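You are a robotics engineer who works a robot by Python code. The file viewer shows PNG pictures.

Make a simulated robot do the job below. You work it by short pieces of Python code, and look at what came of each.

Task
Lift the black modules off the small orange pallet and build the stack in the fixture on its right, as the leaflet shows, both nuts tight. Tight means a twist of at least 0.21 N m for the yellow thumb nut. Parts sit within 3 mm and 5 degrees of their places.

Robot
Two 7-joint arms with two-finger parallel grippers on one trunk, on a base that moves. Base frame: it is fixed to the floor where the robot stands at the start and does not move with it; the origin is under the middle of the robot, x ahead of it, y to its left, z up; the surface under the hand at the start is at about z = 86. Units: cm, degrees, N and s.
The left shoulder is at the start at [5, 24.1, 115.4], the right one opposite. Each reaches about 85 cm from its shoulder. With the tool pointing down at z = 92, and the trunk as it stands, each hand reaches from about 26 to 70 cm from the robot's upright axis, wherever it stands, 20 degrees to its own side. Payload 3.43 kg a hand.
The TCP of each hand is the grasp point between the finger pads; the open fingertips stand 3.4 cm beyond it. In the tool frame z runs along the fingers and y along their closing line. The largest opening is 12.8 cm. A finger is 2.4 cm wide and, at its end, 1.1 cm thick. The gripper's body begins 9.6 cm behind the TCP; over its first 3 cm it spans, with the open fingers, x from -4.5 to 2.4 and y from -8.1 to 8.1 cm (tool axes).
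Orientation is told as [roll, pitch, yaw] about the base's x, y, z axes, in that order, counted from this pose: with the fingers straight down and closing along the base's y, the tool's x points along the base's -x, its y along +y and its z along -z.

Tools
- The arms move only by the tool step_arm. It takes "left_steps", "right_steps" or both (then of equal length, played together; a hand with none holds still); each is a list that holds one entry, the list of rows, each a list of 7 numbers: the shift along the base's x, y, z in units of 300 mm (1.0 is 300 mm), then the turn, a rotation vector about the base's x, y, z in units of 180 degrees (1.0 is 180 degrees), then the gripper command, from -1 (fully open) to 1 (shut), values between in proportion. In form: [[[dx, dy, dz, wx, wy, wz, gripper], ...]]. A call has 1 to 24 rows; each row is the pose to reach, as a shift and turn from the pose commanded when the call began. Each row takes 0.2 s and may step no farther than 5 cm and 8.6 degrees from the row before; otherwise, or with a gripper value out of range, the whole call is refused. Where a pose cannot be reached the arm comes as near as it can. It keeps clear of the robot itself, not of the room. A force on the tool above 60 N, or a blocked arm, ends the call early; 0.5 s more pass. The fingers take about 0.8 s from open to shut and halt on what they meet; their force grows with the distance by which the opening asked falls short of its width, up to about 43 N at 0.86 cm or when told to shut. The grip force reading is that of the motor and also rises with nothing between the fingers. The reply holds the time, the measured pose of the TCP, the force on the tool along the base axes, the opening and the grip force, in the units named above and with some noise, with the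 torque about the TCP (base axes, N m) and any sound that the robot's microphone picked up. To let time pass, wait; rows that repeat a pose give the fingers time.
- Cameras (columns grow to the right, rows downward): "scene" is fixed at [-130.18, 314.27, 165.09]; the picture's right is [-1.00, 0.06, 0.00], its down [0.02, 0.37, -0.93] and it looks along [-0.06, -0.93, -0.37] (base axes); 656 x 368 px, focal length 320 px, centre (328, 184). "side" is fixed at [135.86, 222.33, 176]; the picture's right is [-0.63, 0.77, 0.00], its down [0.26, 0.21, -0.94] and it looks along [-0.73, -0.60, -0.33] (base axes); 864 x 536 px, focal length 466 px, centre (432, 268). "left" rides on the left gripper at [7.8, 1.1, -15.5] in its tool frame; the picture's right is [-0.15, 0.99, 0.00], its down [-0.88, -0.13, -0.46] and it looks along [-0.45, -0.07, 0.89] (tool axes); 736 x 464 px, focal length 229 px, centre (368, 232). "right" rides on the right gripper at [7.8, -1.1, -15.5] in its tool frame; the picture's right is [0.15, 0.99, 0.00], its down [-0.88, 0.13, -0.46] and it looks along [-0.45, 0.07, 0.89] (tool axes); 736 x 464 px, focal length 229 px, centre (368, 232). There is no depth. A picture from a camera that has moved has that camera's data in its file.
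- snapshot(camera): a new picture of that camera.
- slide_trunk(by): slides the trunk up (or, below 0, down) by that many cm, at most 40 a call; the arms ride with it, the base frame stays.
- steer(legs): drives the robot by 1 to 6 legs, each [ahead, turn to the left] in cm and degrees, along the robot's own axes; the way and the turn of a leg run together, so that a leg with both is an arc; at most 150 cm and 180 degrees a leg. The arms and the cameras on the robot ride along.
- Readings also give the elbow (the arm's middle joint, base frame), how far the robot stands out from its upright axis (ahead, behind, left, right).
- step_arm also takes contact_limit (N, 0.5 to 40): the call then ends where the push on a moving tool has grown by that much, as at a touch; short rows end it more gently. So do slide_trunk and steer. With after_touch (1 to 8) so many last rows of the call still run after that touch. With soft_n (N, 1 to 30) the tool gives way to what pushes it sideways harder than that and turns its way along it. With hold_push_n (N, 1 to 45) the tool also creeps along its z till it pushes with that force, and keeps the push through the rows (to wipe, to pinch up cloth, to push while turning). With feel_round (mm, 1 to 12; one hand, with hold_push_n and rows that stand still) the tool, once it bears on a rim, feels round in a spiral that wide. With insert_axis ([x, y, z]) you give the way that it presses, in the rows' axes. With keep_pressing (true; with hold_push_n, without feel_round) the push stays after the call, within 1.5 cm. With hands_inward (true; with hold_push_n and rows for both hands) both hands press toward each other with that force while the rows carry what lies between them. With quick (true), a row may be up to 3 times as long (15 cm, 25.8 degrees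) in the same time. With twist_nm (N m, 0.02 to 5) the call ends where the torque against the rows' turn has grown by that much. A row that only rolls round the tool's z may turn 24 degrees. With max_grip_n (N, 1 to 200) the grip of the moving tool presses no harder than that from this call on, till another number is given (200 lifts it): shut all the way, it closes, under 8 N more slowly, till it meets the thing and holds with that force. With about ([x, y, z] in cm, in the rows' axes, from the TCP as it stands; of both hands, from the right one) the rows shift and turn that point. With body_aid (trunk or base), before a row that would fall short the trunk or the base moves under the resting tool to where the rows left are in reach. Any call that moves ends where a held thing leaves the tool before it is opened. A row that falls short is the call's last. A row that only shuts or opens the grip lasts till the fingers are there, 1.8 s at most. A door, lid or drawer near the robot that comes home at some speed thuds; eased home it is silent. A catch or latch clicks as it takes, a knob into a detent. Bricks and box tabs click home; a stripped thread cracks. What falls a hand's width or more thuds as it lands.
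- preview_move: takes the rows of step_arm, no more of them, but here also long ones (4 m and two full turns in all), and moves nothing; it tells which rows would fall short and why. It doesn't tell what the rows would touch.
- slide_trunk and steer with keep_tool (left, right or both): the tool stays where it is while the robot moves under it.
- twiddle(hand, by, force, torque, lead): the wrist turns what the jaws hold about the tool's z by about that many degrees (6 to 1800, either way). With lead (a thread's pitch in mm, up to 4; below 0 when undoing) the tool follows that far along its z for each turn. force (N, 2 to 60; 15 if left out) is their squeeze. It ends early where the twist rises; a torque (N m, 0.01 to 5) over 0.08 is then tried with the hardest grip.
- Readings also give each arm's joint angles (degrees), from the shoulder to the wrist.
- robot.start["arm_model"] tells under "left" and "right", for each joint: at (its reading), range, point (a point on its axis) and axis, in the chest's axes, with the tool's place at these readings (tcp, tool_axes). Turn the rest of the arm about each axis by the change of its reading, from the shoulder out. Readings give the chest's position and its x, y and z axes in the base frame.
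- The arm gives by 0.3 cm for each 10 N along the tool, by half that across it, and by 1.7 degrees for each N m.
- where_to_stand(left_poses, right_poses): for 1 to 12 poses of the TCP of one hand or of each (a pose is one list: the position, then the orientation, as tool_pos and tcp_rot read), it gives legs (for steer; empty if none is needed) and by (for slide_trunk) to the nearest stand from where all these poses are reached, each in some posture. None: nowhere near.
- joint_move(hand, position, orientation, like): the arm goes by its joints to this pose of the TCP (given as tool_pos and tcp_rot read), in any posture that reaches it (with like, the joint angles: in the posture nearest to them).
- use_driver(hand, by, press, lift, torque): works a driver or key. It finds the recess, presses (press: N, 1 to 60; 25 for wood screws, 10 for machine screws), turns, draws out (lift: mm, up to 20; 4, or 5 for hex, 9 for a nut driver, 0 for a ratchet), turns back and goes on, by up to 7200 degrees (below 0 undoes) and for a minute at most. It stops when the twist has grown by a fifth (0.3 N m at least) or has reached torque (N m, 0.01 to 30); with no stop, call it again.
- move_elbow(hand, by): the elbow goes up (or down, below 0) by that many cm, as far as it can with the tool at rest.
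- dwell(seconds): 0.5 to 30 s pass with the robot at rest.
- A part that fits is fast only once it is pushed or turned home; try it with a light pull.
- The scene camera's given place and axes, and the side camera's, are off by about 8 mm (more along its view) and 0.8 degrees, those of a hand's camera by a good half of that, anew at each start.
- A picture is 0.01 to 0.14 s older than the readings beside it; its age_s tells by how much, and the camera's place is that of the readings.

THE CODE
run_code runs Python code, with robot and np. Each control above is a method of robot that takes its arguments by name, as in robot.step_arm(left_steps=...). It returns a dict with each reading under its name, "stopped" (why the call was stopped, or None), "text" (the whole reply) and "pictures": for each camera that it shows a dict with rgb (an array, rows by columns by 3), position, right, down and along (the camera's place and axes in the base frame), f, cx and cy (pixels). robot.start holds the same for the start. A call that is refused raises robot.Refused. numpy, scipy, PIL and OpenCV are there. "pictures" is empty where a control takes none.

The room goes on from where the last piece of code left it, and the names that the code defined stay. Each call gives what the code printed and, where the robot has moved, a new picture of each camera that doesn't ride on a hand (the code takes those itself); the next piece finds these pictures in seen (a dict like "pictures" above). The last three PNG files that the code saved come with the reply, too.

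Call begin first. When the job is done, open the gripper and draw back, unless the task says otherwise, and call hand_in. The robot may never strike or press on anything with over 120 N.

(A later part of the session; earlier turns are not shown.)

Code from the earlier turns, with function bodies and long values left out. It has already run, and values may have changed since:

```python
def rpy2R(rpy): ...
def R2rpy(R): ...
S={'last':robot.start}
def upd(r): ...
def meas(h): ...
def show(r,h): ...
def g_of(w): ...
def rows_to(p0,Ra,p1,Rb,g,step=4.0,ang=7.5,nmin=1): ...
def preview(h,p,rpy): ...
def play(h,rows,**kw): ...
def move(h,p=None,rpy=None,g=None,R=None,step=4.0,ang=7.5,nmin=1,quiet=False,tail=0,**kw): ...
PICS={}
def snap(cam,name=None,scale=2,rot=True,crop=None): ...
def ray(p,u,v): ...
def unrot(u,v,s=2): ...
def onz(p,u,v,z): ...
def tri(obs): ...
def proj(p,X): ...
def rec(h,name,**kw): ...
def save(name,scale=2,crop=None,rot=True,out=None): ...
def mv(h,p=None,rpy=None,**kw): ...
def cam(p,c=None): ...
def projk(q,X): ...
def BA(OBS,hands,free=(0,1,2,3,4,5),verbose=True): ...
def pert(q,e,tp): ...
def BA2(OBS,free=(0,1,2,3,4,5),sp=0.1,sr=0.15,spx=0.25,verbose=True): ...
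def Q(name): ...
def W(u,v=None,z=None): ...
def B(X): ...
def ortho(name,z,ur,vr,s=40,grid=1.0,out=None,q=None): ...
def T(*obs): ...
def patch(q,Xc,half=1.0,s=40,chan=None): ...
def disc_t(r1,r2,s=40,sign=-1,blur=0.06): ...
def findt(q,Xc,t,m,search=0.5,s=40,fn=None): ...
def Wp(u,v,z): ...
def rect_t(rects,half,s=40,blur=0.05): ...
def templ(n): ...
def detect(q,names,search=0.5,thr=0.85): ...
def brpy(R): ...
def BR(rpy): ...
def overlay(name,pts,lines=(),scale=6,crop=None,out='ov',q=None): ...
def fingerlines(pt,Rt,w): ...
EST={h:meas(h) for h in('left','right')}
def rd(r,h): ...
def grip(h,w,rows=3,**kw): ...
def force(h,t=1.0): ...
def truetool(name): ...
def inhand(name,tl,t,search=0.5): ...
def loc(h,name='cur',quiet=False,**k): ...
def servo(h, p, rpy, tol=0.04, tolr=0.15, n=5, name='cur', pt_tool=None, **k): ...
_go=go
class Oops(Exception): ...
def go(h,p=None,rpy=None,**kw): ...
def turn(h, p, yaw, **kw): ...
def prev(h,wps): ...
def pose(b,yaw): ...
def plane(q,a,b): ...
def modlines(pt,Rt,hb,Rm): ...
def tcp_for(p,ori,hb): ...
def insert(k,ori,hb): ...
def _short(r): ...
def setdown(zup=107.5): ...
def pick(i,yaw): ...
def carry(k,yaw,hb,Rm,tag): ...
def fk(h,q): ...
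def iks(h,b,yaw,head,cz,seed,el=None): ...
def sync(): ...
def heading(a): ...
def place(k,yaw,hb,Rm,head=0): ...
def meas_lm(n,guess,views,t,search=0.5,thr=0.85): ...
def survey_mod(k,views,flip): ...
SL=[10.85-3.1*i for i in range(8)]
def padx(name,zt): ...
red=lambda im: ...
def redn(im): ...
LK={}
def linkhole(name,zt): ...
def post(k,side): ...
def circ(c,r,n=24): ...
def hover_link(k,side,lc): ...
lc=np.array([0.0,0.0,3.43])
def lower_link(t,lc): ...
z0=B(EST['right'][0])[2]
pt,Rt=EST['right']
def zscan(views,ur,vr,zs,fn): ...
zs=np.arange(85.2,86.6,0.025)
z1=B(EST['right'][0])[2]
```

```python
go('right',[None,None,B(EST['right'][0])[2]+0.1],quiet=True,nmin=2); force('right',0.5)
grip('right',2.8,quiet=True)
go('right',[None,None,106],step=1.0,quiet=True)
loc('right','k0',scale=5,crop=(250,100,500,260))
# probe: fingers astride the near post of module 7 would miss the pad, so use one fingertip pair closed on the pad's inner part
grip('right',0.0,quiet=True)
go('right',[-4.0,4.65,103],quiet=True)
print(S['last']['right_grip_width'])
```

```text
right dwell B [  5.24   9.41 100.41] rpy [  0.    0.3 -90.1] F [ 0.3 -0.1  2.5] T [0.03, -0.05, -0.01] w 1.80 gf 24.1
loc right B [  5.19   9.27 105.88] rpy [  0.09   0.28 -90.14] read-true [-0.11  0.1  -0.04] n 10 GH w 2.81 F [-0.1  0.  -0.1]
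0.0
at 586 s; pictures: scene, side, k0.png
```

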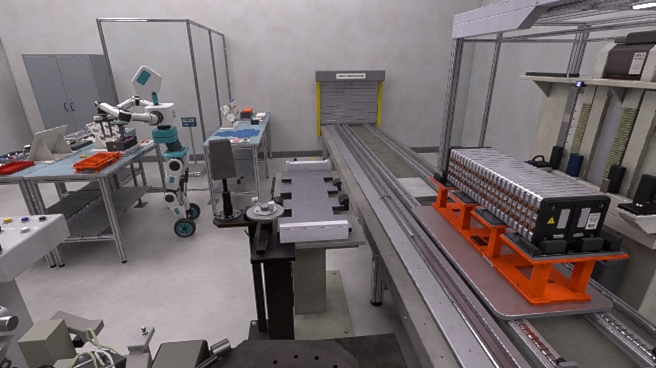

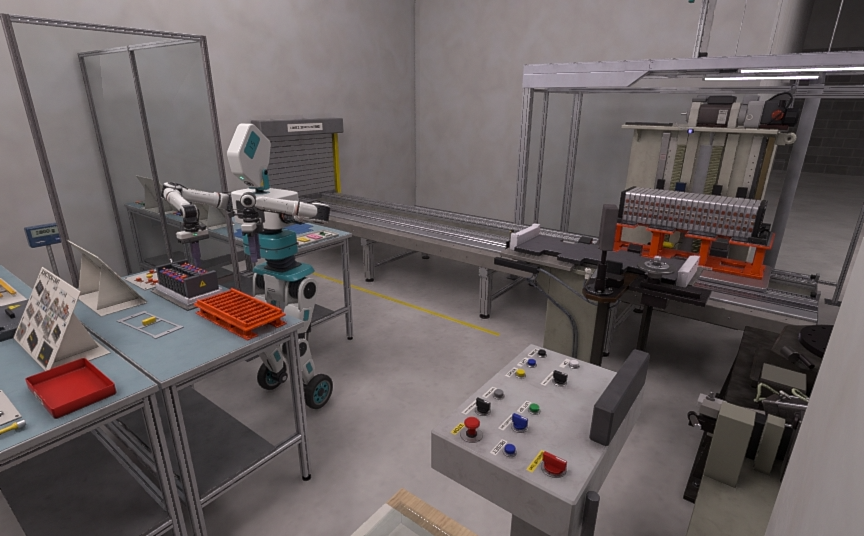

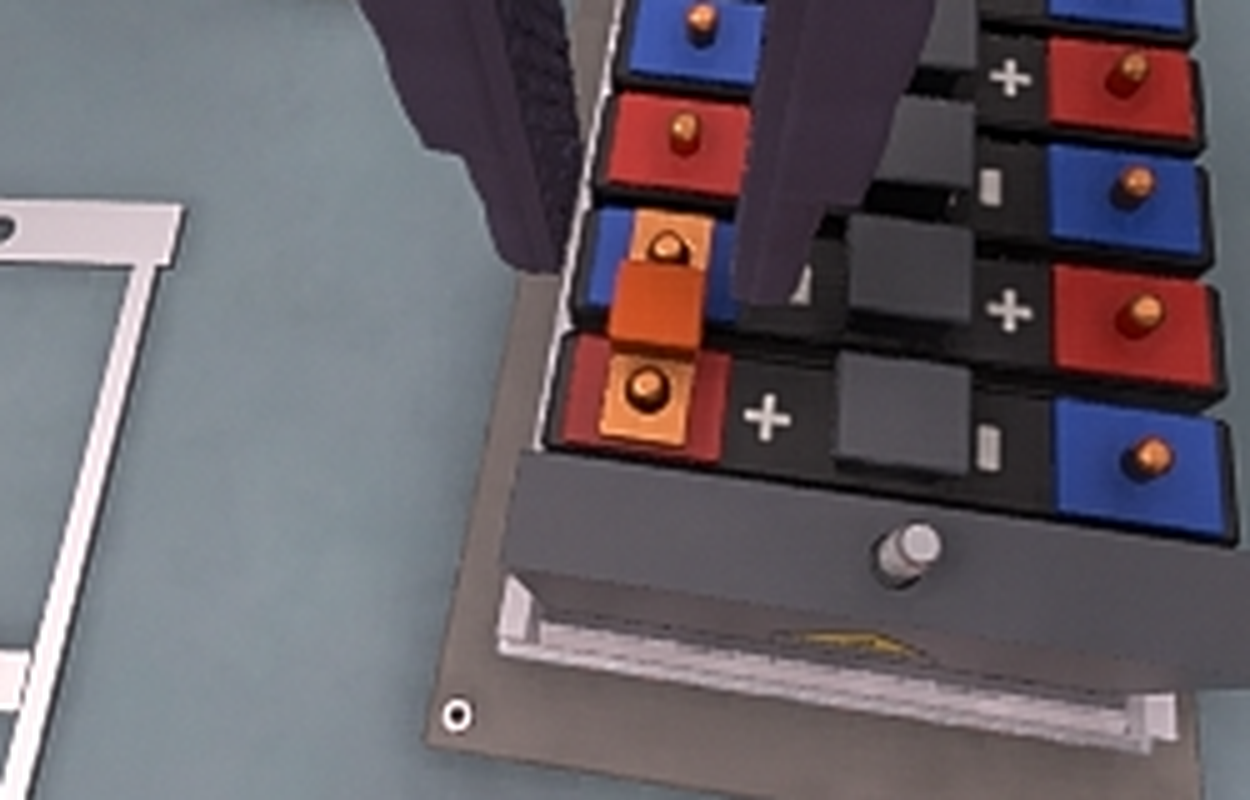

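```python
def probe(u,v,ztop,zlow,lab,zsafe=104):
    go('right',[u,v,zsafe],quiet=True); loc('right',out=False,quiet=True)
    go('right',[u,v,ztop+3.4+0.8],quiet=True,step=1.0,contact_limit=3)
    r=_go('right',[u,v,zlow+3.4],step=0.15,contact_limit=2.5,quiet=True,rv=np.zeros(3))
    go('right',[None,None,B(EST['right'][0])[2]-0.1],quiet=True)
    b=loc('right',out=False,quiet=True); print(lab,'tip z',round(b[2]-3.4,2),'F',S['last']['right_mean force'],bool(r['stopped']))
    go('right',[None,None,zsafe],quiet=True,step=1.5)
import io,contextlib
def quietly(f,*a,**k):
    s=io.StringIO()
    try:
        with contextlib.redirect_stdout(s): return f(*a,**k)
    finally: print('\n'.join(l.split('| stop')[0] if '| stop' in l else l for l in s.getvalue().strip().split('\n')))
quietly(probe,-3.4,4.65,96.6,96.0,'pad')
quietly(probe,5.2,9.3,98.5,97.8,'link top')
quietly(probe,4.0,13.72,98.5,97.8,'end plate')
quietly(probe,0,1.55,98.8,97.8,'knob')
go('right',[None,None,108],quiet=True); go('right',[-7,-31,108],quiet=True)
quietly(probe,-8.2,-29,85.9,85.0,'parts plate',zsafe=94)
```

```text
right B [-3.33  4.56 99.94] rpy [  0.2   0.3 -90. ] F [ 0.2 -0.3  0.4] T [-0.02, 0.01, 0.01] w 0.00 gf 19.1 
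pad tip z 96.55 F [0.1, -0.16, 2.42] True
right B [  5.07   9.33 101.72] rpy [  0.1   0.2 -90.1] F [ 0.5 -0.2 -0.4] T [-0.04, -0.01, -0.02] w 0.00 gf 19.6 
link top tip z 98.34 F [0.61, -0.64, 2.82] True
right B [  3.95  13.76 101.72] rpy [ -0.1   0.1 -90. ] F [ 0.2 -0.4  0.7] T [0.02, -0.01, 0.0] w 0.00 gf 19.5 
end plate tip z 98.38 F [0.21, -0.01, 2.09] True
right B [ -0.16   1.49 101.68] rpy [ -0.1   0.1 -90. ] F [-0.4 -0.1  0.8] T [-0.03, 0.0, -0.03] w 0.00 gf 19.2 
knob tip z 98.24 F [-0.03, -0.41, 2.46] True
right B [ -8.29 -28.91  89.08] rpy [  0.    0.1 -90. ] F [0.5 0.5 0.4] T [0.01, -0.02, 0.01] w 0.00 gf 18.8 
parts plate tip z 85.56 F [0.17, -0.23, 2.34] True
at 625 s; pictures: scene, side
```

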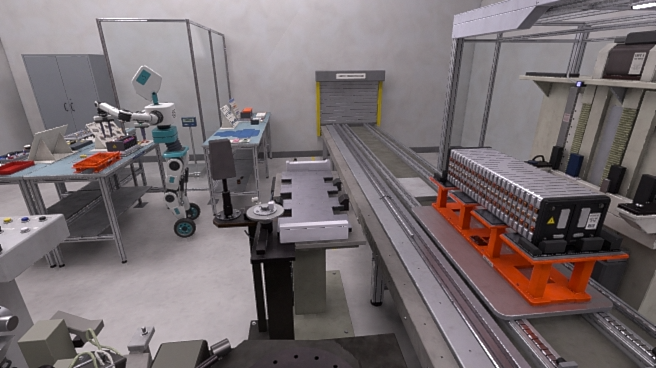

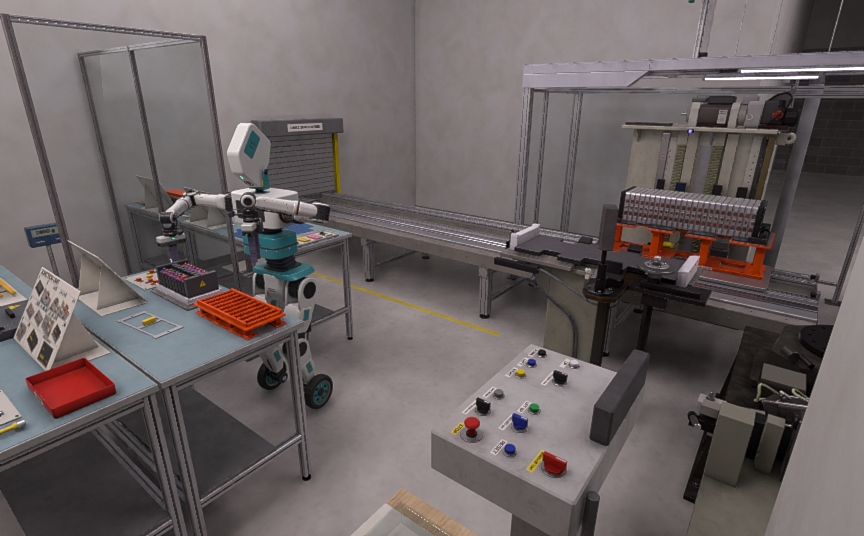

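```python
def pick_link(i):
    c,a=LK[i]; yaw=a-180
    b=B(EST['right'][0])
    if b[1]>-22: go('right',[None,None,108],quiet=True); turn('right',[c[0],c[1],108],yaw,w=2.9,quiet=True)
    else: go('right',[None,None,max(97,b[2])],w=2.9,quiet=True); turn('right',[c[0],c[1],97],yaw,w=2.9,quiet=True)
    go('right',[c[0],c[1],95],quiet=True)
    servo('right',[c[0],c[1],92.0],[0,0,yaw],tolr=0.6,tol=0.12,n=2)
    r=go('right',[c[0],c[1],89.4],step=0.4,contact_limit=3,quiet=True)
    if r['stopped']: raise Oops('touch at link')
    r=grip('right',0,max_grip_n=25,rows=4,quiet=True)
    loc('right','g0',out=False)
    if not 1.7<S['last']['right_grip_width']<1.92: raise Oops('link grip')
    zt=PICS['g0']['true'][0][2]-86.02
    h0=linkhole('g0',zt)
    go('right',[None,None,94],step=0.8,quiet=True)
    loc('right','g1',out=False,quiet=True); h1=linkhole('g1',zt); print('hole',h0,h1)
    if h1[1]<0.85 or abs(h1[0][0]-h0[0][0])>0.1: raise Oops('link in hand')
    return np.array([(h1[0][0]+h0[0][0])/2-1.55,h1[0][1],zt])
def set_link(k,side,lc,tag):
    t=hover_link(k,side,lc)
    bb=lower_link(t,lc)
    save('cur',scale=6,crop=(290,130,450,250),out='seat'+tag)
    if bb[2]>97.15: raise Oops('link high')
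    go('right',[None,None,B(EST['right'][0])[2]-0.3],quiet=True,nmin=2); f=force('right',0.5)
    go('right',[None,None,B(EST['right'][0])[2]+0.25],quiet=True,nmin=2)
    grip('right',2.8,quiet=True)
    go('right',[None,None,106],step=1.0,quiet=True)
    loc('right','k'+tag,scale=4,crop=(220,50,520,280))
lc=quietly(pick_link,6); quietly(set_link,2,1,lc,'1')
```

```text
servo 0 err [ 0.01 -0.08  2.97] ang [0.29 0.05 0.22]
  servo 1 err [-0.05  0.06 -0.03] ang [0.35 0.13 0.21]
loc right B [ -6.83 -37.66  89.44] rpy [  -0.19    0.24 -100.82] read-true [0.15 0.11 0.07] n 2 D w 1.82 F [ 0.   0.3 -0.3]
hole (array([ 1.618, -0.012,  3.419]), 0.97) (array([ 1.638, -0.009,  3.419]), 0.96)
servo 0 err [ 0.1  -0.    5.21] ang [ 0.19 -0.02 -0.35]
  servo 1 err [ 0.03  0.08 -0.12] ang [ 0.2  -0.02 -0.32]
  servo 2 err [0.05 0.07 0.08] ang [ 0.21 -0.02 -0.34]
  servo 3 err [ 0.03 -0.03  0.06] ang [ 0.17 -0.02 -0.32]
right B [  5.15   3.12 100.5 ] rpy [  0.    0.2 -90.3] F [0.1 0.7 0.1] T [0.01, -0.01, -0.02] w 1.82 gf 23.8 
loc right B [  5.14   3.09 100.42] rpy [  0.01   0.14 -90.34] read-true [0.03 0.14 0.11] n 12 F w 1.82 F [-0.2 -0.3  0.5]
link at [ 5.13  3.18 97.  ] target [5.19 3.1 ]
right dwell B [  5.2    3.22 100.52] rpy [  0.1   0.4 -90.2] F [-1.7 -1.6  5.4] T [0.01, 0.07, 0.03] w 1.82 gf 23.0
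loc right B [  5.24   3.03 106.02] rpy [  0.05   0.22 -89.83] read-true [0.02 0.1  0.07] n 17 CFGH w 2.79 F [-0.4  0.4  0.2]
at 652 s; pictures: scene, side, seat1.png, k1.png
```

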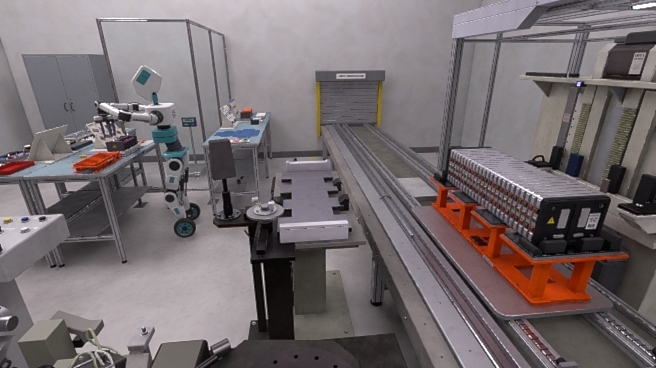

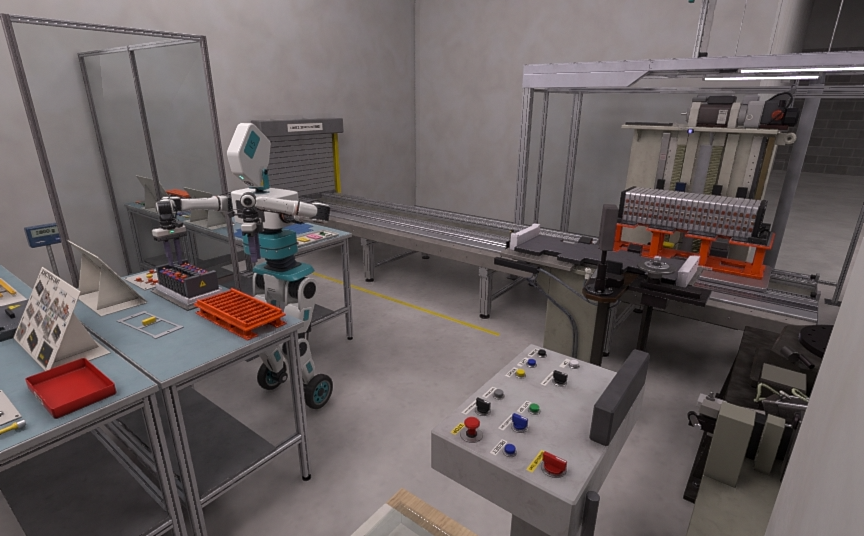

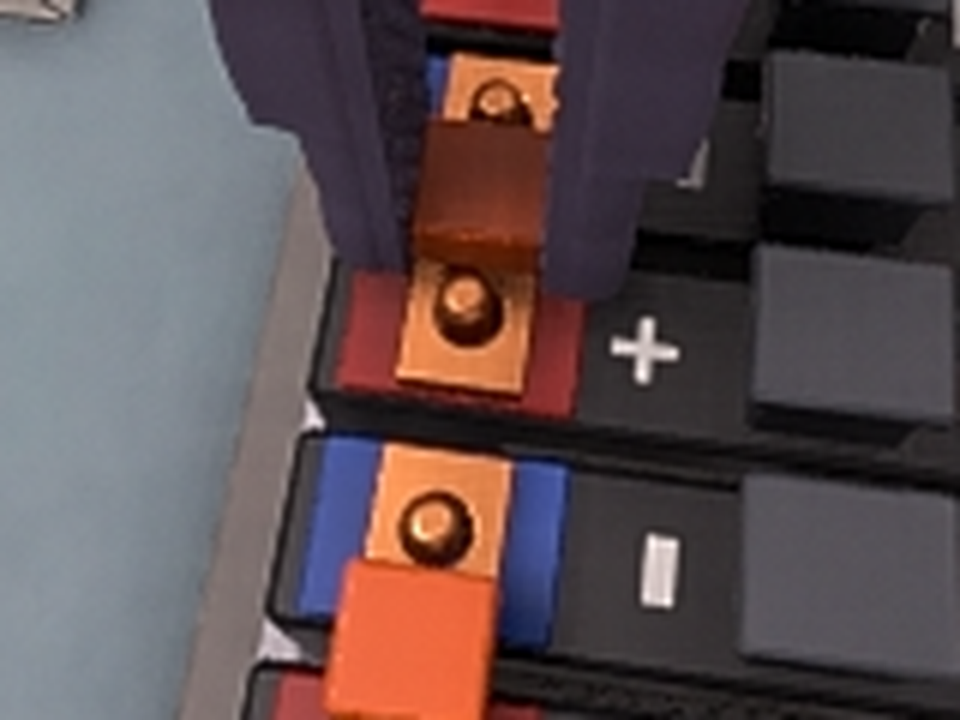

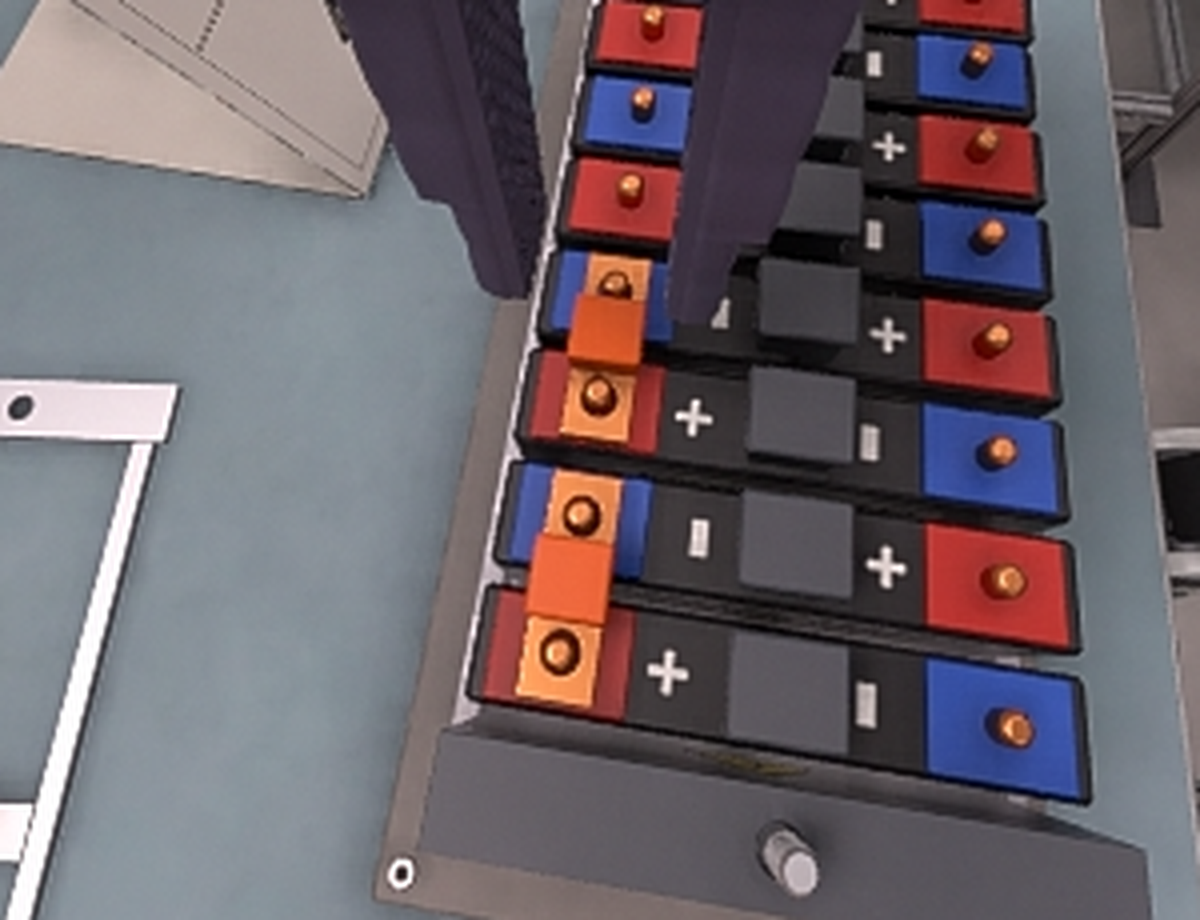

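```python
lc=quietly(pick_link,5); quietly(set_link,4,1,lc,'2')
lc=quietly(pick_link,3); quietly(set_link,6,1,lc,'3')
```

```text
servo 0 err [-0.26  0.24  3.02] ang [-0.04  0.09  0.12]
  servo 1 err [-0.01 -0.17 -0.07] ang [-0.05  0.06  0.13]
  servo 2 err [ 0.07 -0.05  0.03] ang [-0.01  0.07  0.11]
loc right B [ -2.72 -35.95  89.44] rpy [ -0.1   -0.04 -92.98] read-true [0.19 0.05 0.09] n 5 ACD w 1.78 F [0.3 0.2 0. ]
hole (array([ 1.666, -0.016,  3.423]), 0.97) (array([ 1.678, -0.013,  3.423]), 0.97)
servo 0 err [0.16 0.12 5.09] ang [ 0.1  -0.02 -0.14]
  servo 1 err [ 0.02  0.01 -0.14] ang [ 0.15  0.01 -0.18]
right B [  5.29  -3.11 100.62] rpy [  0.    0.2 -90.1] F [-0.5 -0.5  0. ] T [-0.02, 0.02, 0.02] w 1.78 gf 23.5 
loc right B [  5.21  -3.16 100.42] rpy [ -0.01   0.14 -90.17] read-true [0.08 0.06 0.2 ] n 12  w 1.78 F [-0.1  0.   0.7]
link at [ 5.2  -3.03 97.  ] target [ 5.19 -3.1 ]
right dwell B [  5.28  -3.1  100.62] rpy [  0.1   0.1 -90.1] F [-0.6 -0.5  5.6] T [-0.14, 0.06, -0.03] w 1.78 gf 23.5
loc right B [  5.22  -3.1  106.09] rpy [  0.02   0.01 -90.16] read-true [-0.03  0.13  0.08] n 16 CF w 2.79 F [ 0.1 -0.1  0.1]
servo 0 err [-0.23 -0.08  3.01] ang [ 0.12  0.16 -0.3 ]
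  servo 1 err [-0.05  0.05 -0.03] ang [0.07 0.12 0.16]
loc right B [  8.2  -36.8   89.38] rpy [ -0.14   0.09 -77.45] read-true [ 0.28  0.23 -0.06] n 3 BCD w 1.79 F [ 0.2 -0.  -0.2]
hole (array([ 1.498, -0.031,  3.359]), 0.93) (array([ 1.516, -0.033,  3.359]), 0.92)
servo 0 err [-0.06  0.07  5.32] ang [0.19 0.12 0.18]
  servo 1 err [0.02 0.03 0.06] ang [0.18 0.13 0.2 ]
right B [  5.39  -9.33 100.51] rpy [ -0.2   0.2 -89.9] F [-1.3 -0.5  1. ] T [0.0, 0.11, -0.05] w 1.79 gf 23.5 
loc right B [  5.28  -9.33 100.36] rpy [ -0.27   0.2  -89.87] read-true [0.12 0.01 0.15] n 10  w 1.79 F [-2.7 -0.2  0.1]
link at [ 5.23 -9.36 97.  ] target [ 5.21 -9.31]
right dwell B [  5.41  -9.32 100.5 ] rpy [  0.   -0.1 -89.8] F [-3.6 -0.4  5.5] T [-0.11, 0.1, -0.05] w 1.79 gf 23.1
loc right B [  5.27  -9.29 105.95] rpy [ -0.24   0.25 -89.84] read-true [-0.07  0.02  0.17] n 13 A w 2.8 F [ 0.3 -0.1 -0.4]
at 708 s; pictures: scene, side, k2.png, seat3.png, k3.png
```

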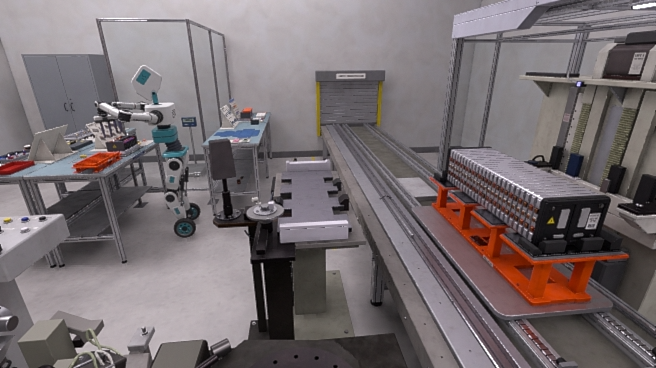

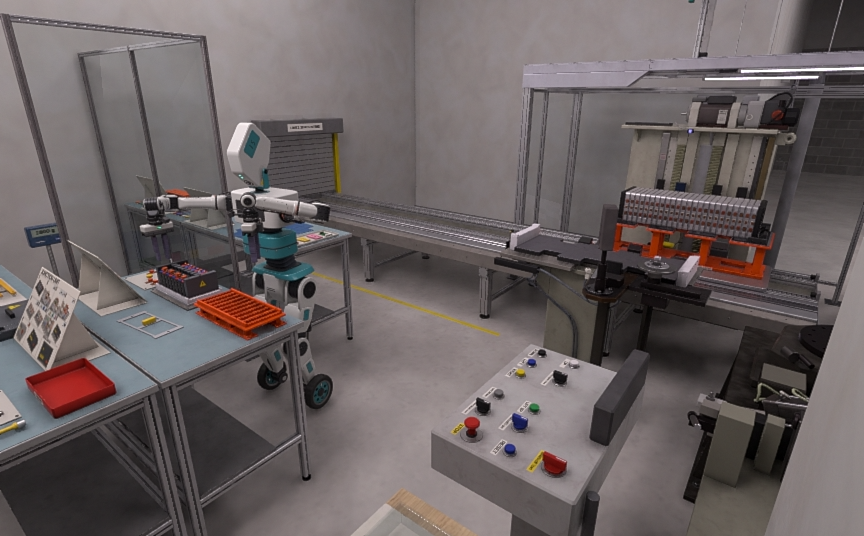

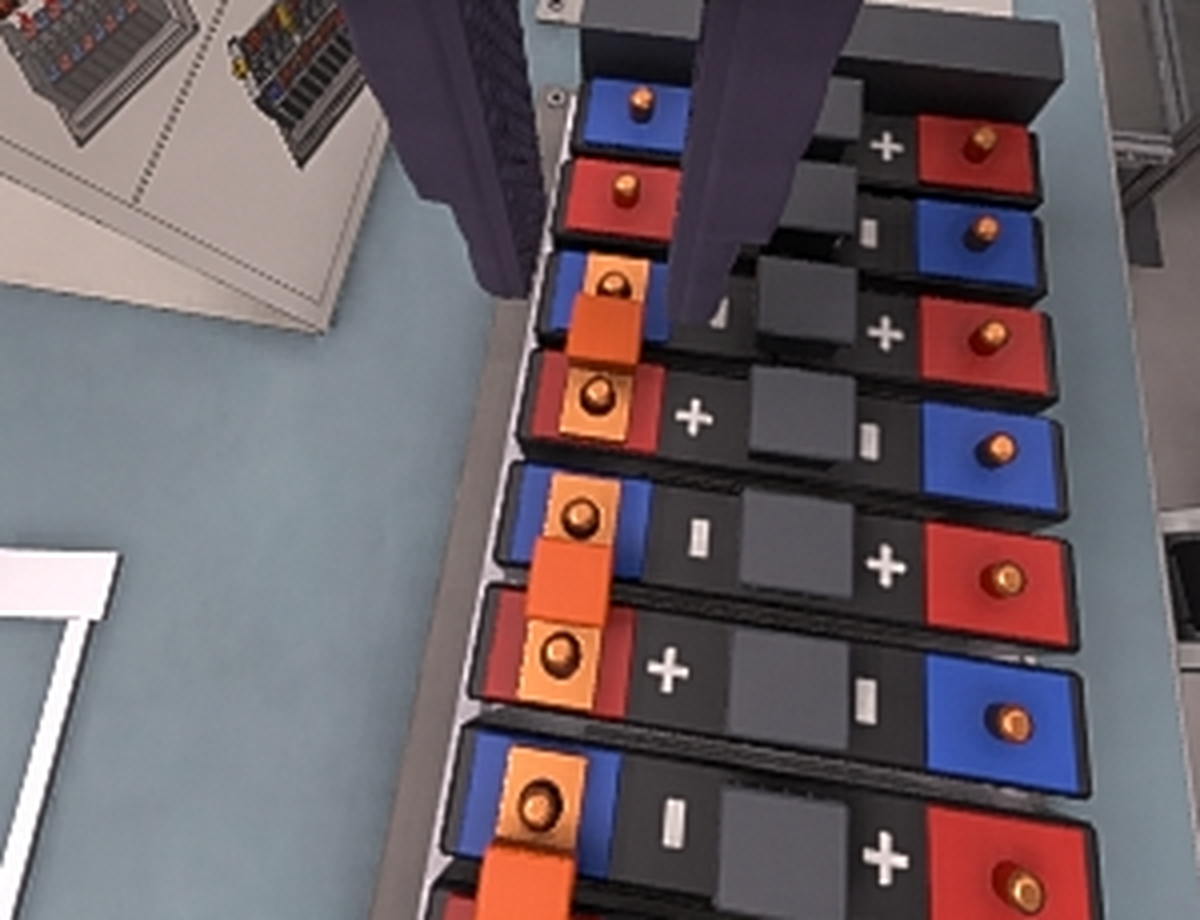

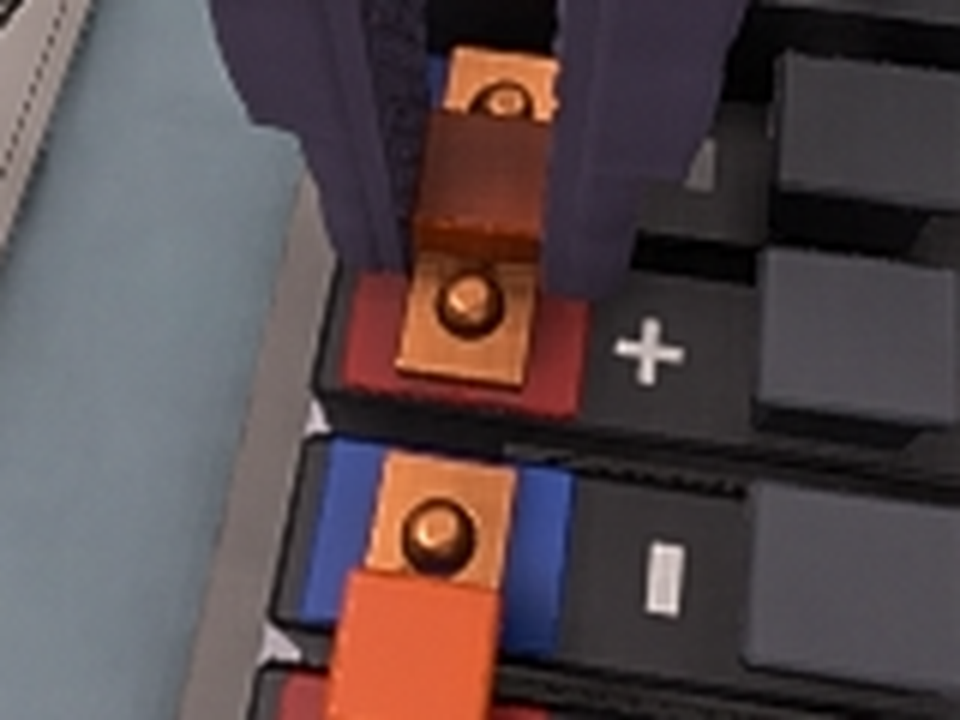

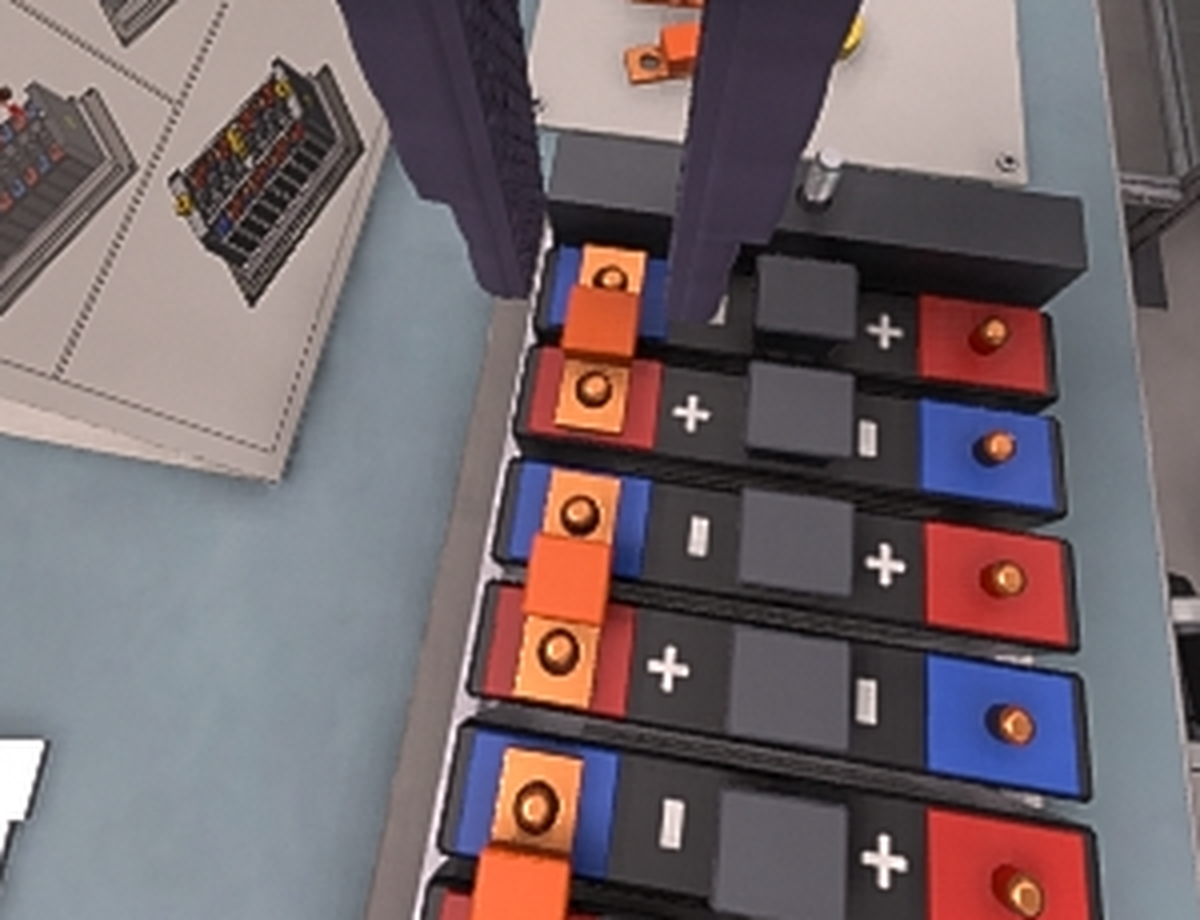

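```python
lc=quietly(pick_link,4); print(S['last']['right_elbow'],S['last']['right_joint angles']); quietly(set_link,1,-1,lc,'4')
```

```text
servo 0 err [-0.13 -0.13  3.11] ang [ 0.05 -0.2   0.07]
  servo 1 err [ 0.03  0.05 -0.09] ang [-0.   -0.2   0.07]
loc right B [ -1.27 -43.8   89.35] rpy [  -0.04    0.24 -174.93] read-true [0.16 0.22 0.04] n 5 ABDE w 1.77 F [ 0.1  0.1 -0.1]
hole (array([ 1.573, -0.016,  3.333]), 0.97) (array([ 1.598, -0.025,  3.333]), 0.96)
[18.82, -52.53, 120.91] [76.5, 85.4, -83.2, 89.1, -91.0, 83.1, 6.7]
servo 0 err [-0.06  0.19  5.32] ang [-0.07 -0.16  0.08]
  servo 1 err [ 0.14 -0.11  0.01] ang [-0.09 -0.14  0.09]
  servo 2 err [-0.    0.   -0.01] ang [-0.1  -0.17  0.09]
right B [ -5.14   6.39 100.38] rpy [  0.1  -0.1 -89.9] F [-0.1  0.4  1.3] T [0.02, 0.02, 0.01] w 1.77 gf 23.7 
loc right B [ -5.2    6.21 100.35] rpy [  0.17  -0.05 -89.9 ] read-true [0.06 0.2  0.03] n 9 GH w 1.77 F [-0.1 -0.1  0.4]
link at [-5.22  6.24 97.01] target [-5.26  6.18]
right dwell B [ -5.14   6.38 100.37] rpy [  0.2   0.1 -89.9] F [-0.   0.5  6.2] T [0.05, 0.04, 0.01] w 1.77 gf 23.2
loc right B [ -5.22   6.1  105.9 ] rpy [  0.2    0.07 -89.9 ] read-true [ 0.09 -0.04  0.1 ] n 12 GH w 2.82 F [-0.3 -0.1  0.4]
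at 738 s; pictures: scene, side, seat4.png, k4.png
```

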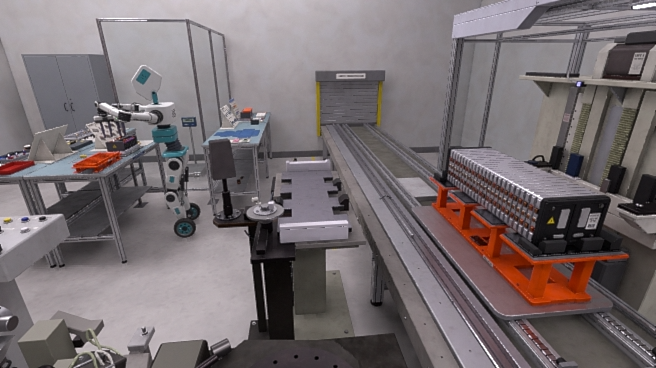

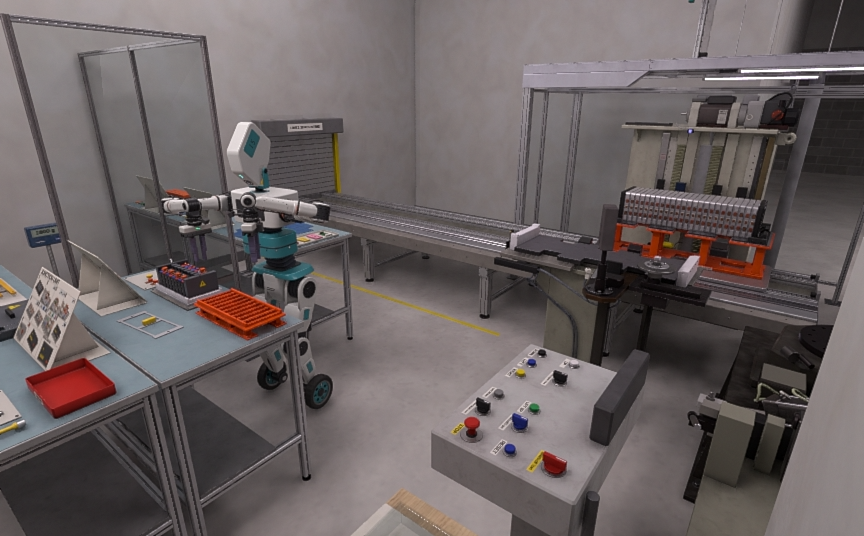

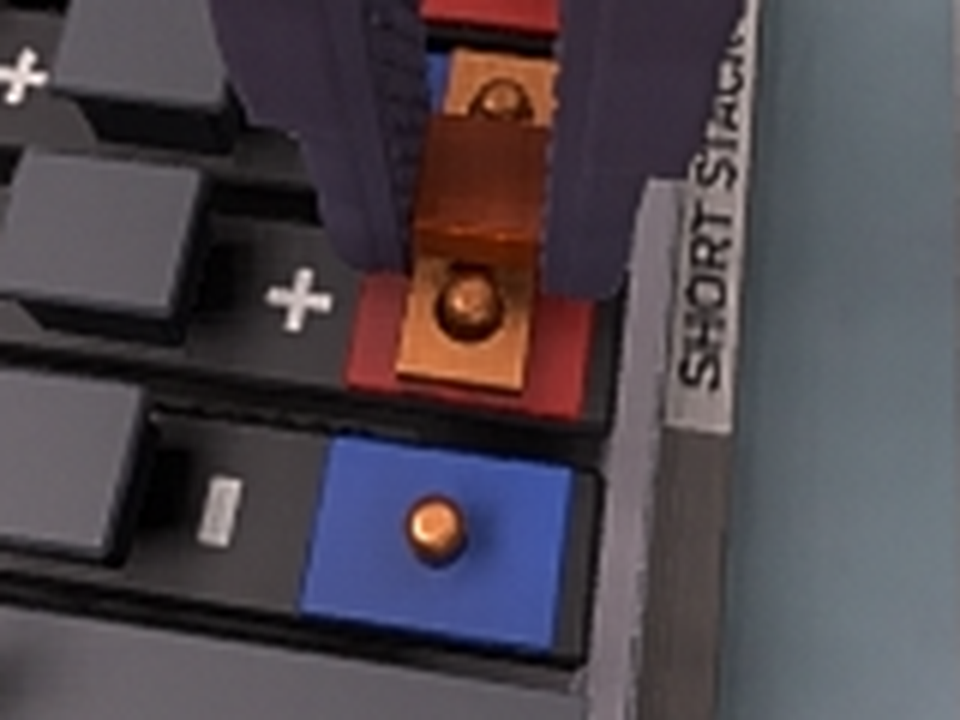

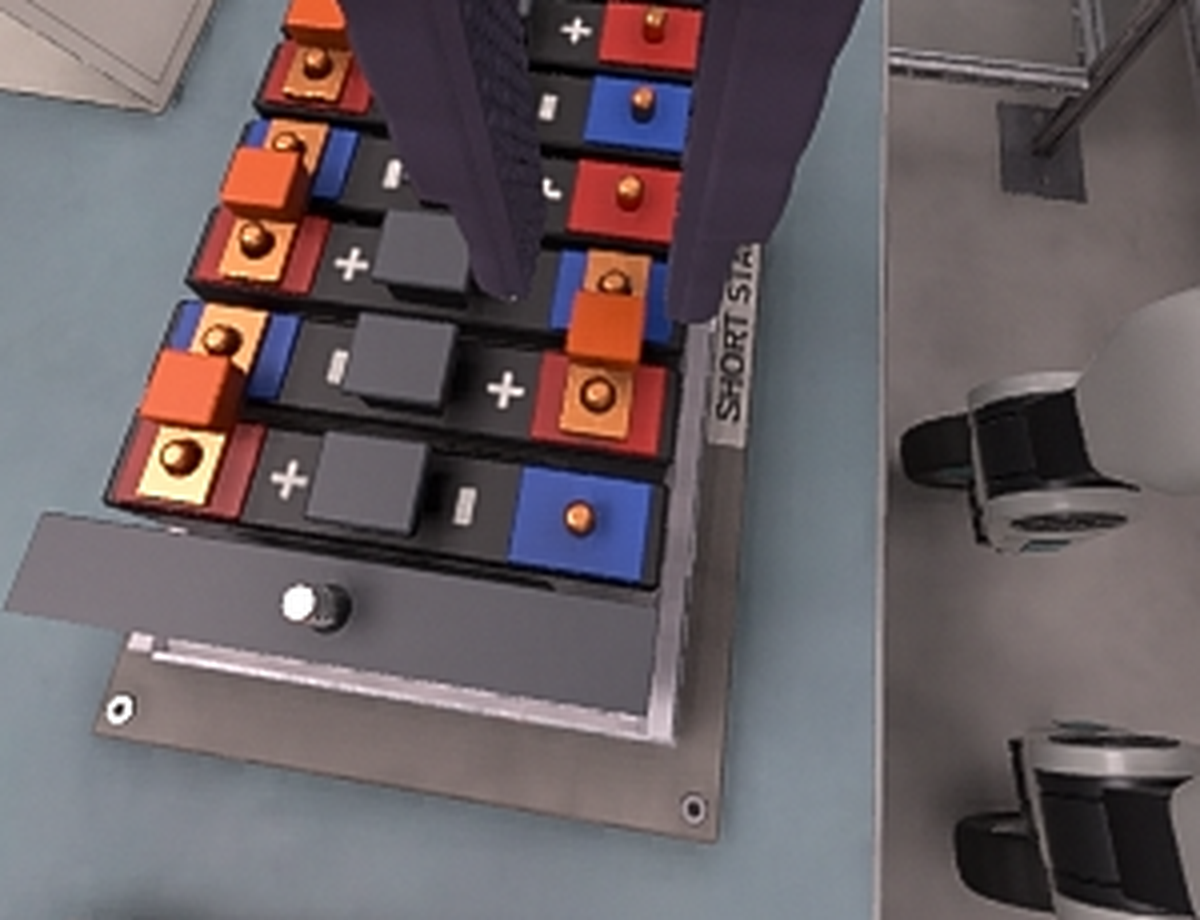

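```python
lc=quietly(pick_link,2); quietly(set_link,3,-1,lc,'5')
lc=quietly(pick_link,1); quietly(set_link,5,-1,lc,'6')
turn('right',[5,0,108],0,w=12.8,quiet=True)
loc('right','s6',scale=3,crop=(180,0,640,290))
```

```text
servo 0 err [-0.04 -0.16  3.09] ang [-0.04 -0.09 -0.15]
  servo 1 err [-0.01  0.06  0.11] ang [ 0.01 -0.01 -0.14]
loc right B [  4.87 -30.86  89.33] rpy [  0.07  -0.03 179.83] read-true [0.16 0.13 0.09] n 4 CDF w 1.81 F [0.2 0.2 0.3]
hole (array([ 1.612, -0.008,  3.306]), 0.96) (array([ 1.628, -0.007,  3.306]), 0.96)
servo 0 err [0.11 0.14 5.33] ang [ 0.33 -0.2  -0.06]
  servo 1 err [ 0.11  0.08 -0.14] ang [ 0.29 -0.09 -0.11]
  servo 2 err [-0.04 -0.01 -0.  ] ang [ 0.18 -0.12 -0.1 ]
right B [ -5.25  -0.08 100.33] rpy [  0.1   0.2 -90. ] F [-0.6  0.2  0.2] T [0.0, 0.05, -0.02] w 1.81 gf 23.0 
loc right B [ -5.25  -0.08 100.3 ] rpy [  0.08   0.23 -90.1 ] read-true [-0.    0.01  0.03] n 10  w 1.81 F [-0.1 -0.2 -0.1]
link at [-5.25 -0.   96.99] target [-5.27  0.  ]
right dwell B [ -5.25  -0.08 100.33] rpy [  0.1   0.2 -90. ] F [-0.2 -0.6  4.2] T [-0.02, 0.07, -0.03] w 1.81 gf 23.3
loc right B [ -5.21  -0.14 106.09] rpy [  0.09   0.27 -90.12] read-true [-0.01 -0.01 -0.05] n 14 G w 2.78 F [0.  0.1 0.3]
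servo 0 err [-0.23 -0.12  2.96] ang [-0.04  0.05 -0.01]
  servo 1 err [0.04 0.02 0.05] ang [ 0.03  0.04 -0.03]
loc right B [  4.34 -26.71  89.36] rpy [  -0.04   -0.06 -162.57] read-true [0.12 0.14 0.02] n 4 CDF w 1.81 F [ 0.2 -0.2  0.3]
hole (array([ 1.491, -0.016,  3.336]), 0.97) (array([ 1.528, -0.03 ,  3.336]), 0.96)
servo 0 err [0.08 0.07 5.23] ang [ 0.18 -0.06 -0.16]
  servo 1 err [-0.06  0.11  0.12] ang [ 0.18 -0.07 -0.21]
  servo 2 err [-0.01 -0.01  0.01] ang [ 0.17 -0.05 -0.19]
right B [ -4.98  -6.11 100.55] rpy [  0.    0.1 -90.1] F [-0.8  0.  -0.7] T [0.04, 0.02, -0.01] w 1.81 gf 23.1 
loc right B [ -5.11  -6.2  100.58] rpy [  0.08   0.2  -90.21] read-true [0.11 0.09 0.1 ] n 9  w 1.81 F [-0.   0.3 -0.2]
link at [-5.14 -6.23 97.25] target [-5.22 -6.21]
Traceback (most recent call last):
  File "code67", line 3, in <module>
    lc=quietly(pick_link,1); quietly(set_link,5,-1,lc,'6')
                             ~~~~~~~^^^^^^^^^^^^^^^^^^^^^^
  File "code63", line 13, in quietly
    with contextlib.redirect_stdout(s): return f(*a,**k)
                                               ~^^^^^^^^
  File "code64", line 24, in set_link
    if bb[2]>97.15: raise Oops('link high')
                    ^^^^^^^^^^^^^^^^^^^^^^^
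Oops: link high
at 789 s; pictures: scene, side, seat5.png, k5.png, seat6.png
```

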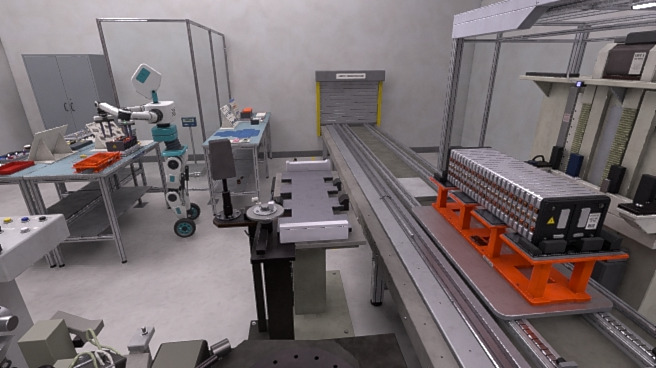

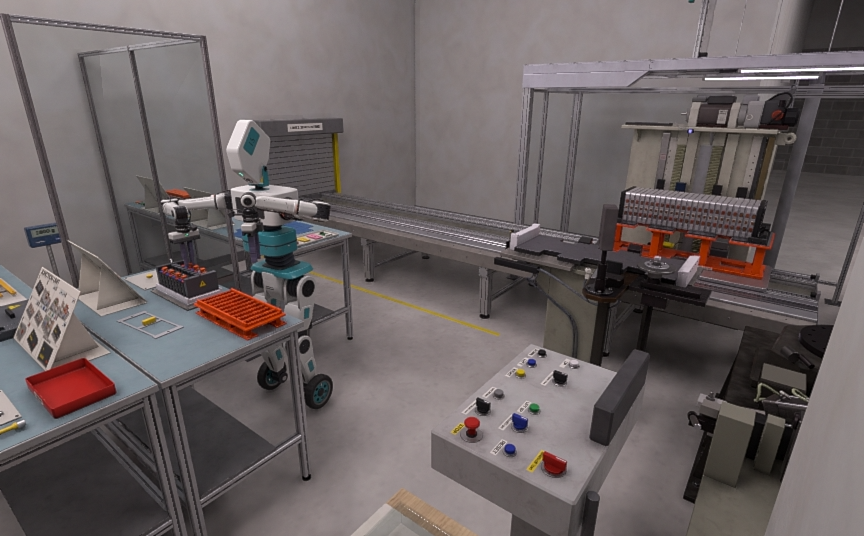

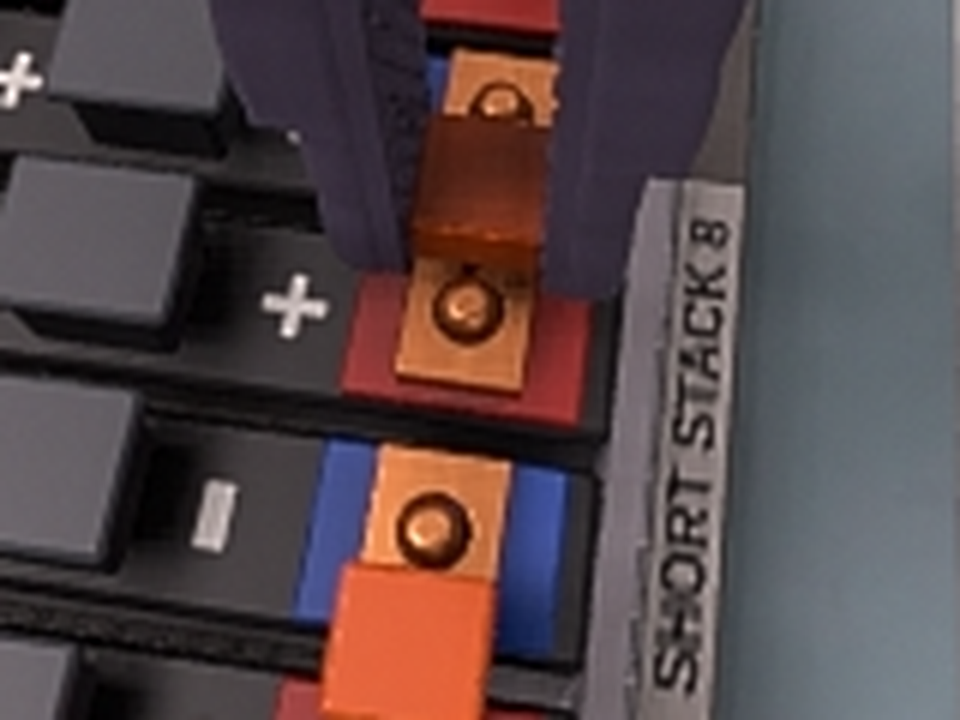

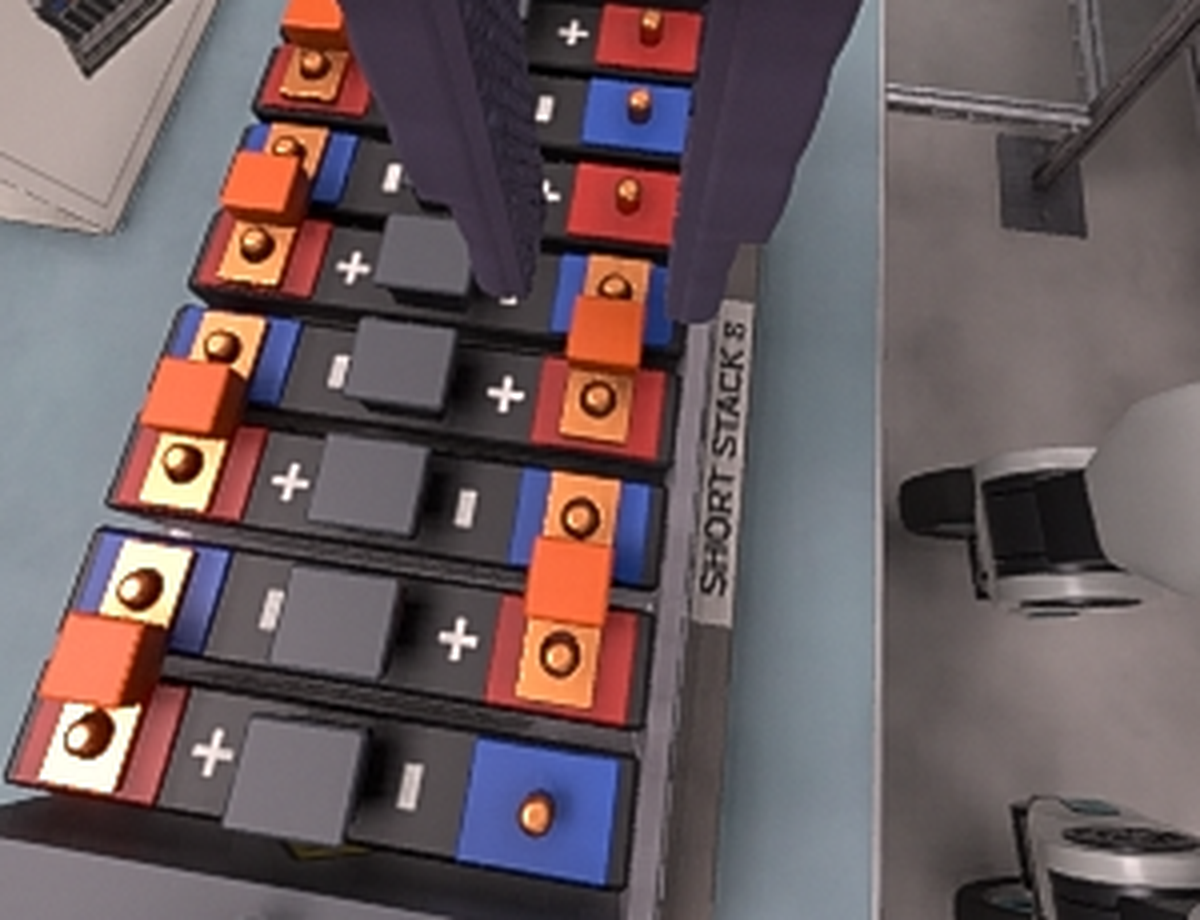

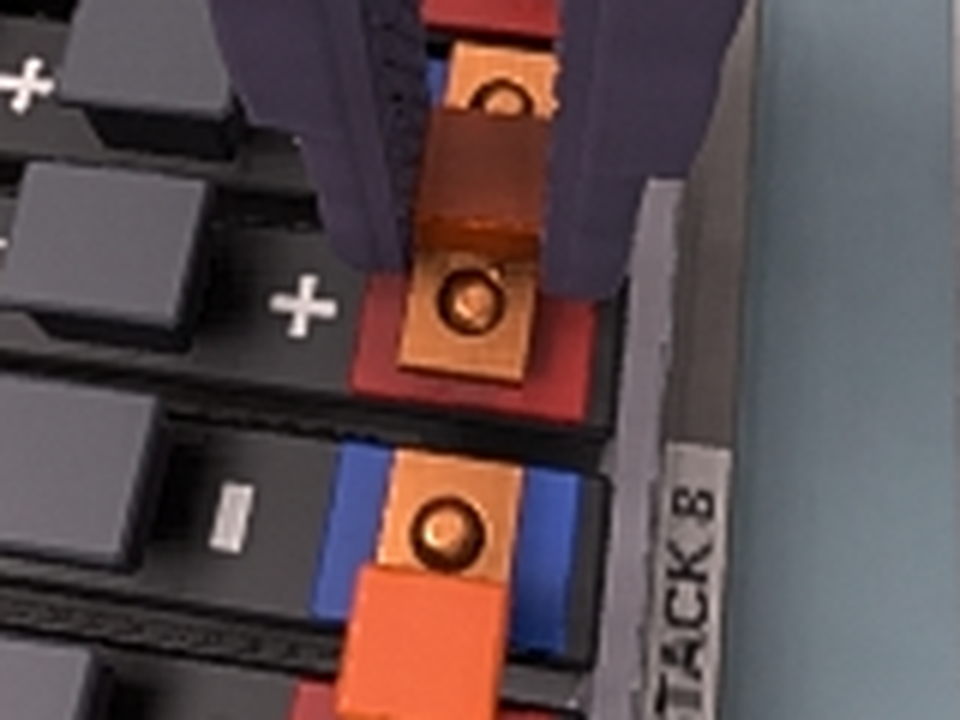

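```python
t=(post(5,-1)+post(6,-1))/2
go('right',tcp_for([t[0]-0.02,t[1],97.3],[0,0,-90],lc),quiet=True,nmin=2)
bb=quietly(lower_link,t,lc)
save('cur',scale=6,crop=(290,130,450,250),out='seat6')
assert bb[2]<97.12
go('right',[None,None,B(EST['right'][0])[2]-0.3],quiet=True,nmin=2); f=force('right',0.5)
go('right',[None,None,B(EST['right'][0])[2]+0.25],quiet=True,nmin=2)
grip('right',2.8,quiet=True)
go('right',[None,None,107],step=1.0,quiet=True)
turn('right',[5,0,108],0,w=12.8,quiet=True)
loc('right','s6',scale=3,crop=(150,0,610,290))
```

```text
right B [ -5.24  -6.02 100.5 ] rpy [  0.    0.1 -90.1] F [0.4 0.1 0.1] T [0.01, 0.02, 0.03] w 1.81 gf 23.0 
loc right B [ -5.24  -6.17 100.58] rpy [  0.19   0.29 -90.2 ] read-true [0.12 0.17 0.02] n 9  w 1.81 F [ 0.4 -0.2 -0.4]
link at [-5.26 -6.19 97.24] target [-5.22 -6.21]
Traceback (most recent call last):
  File "code68", line 6, in <module>
    assert bb[2]<97.12
           ^^^^^^^^^^^
AssertionError
at 792 s; pictures: scene, side, seat6.png
```

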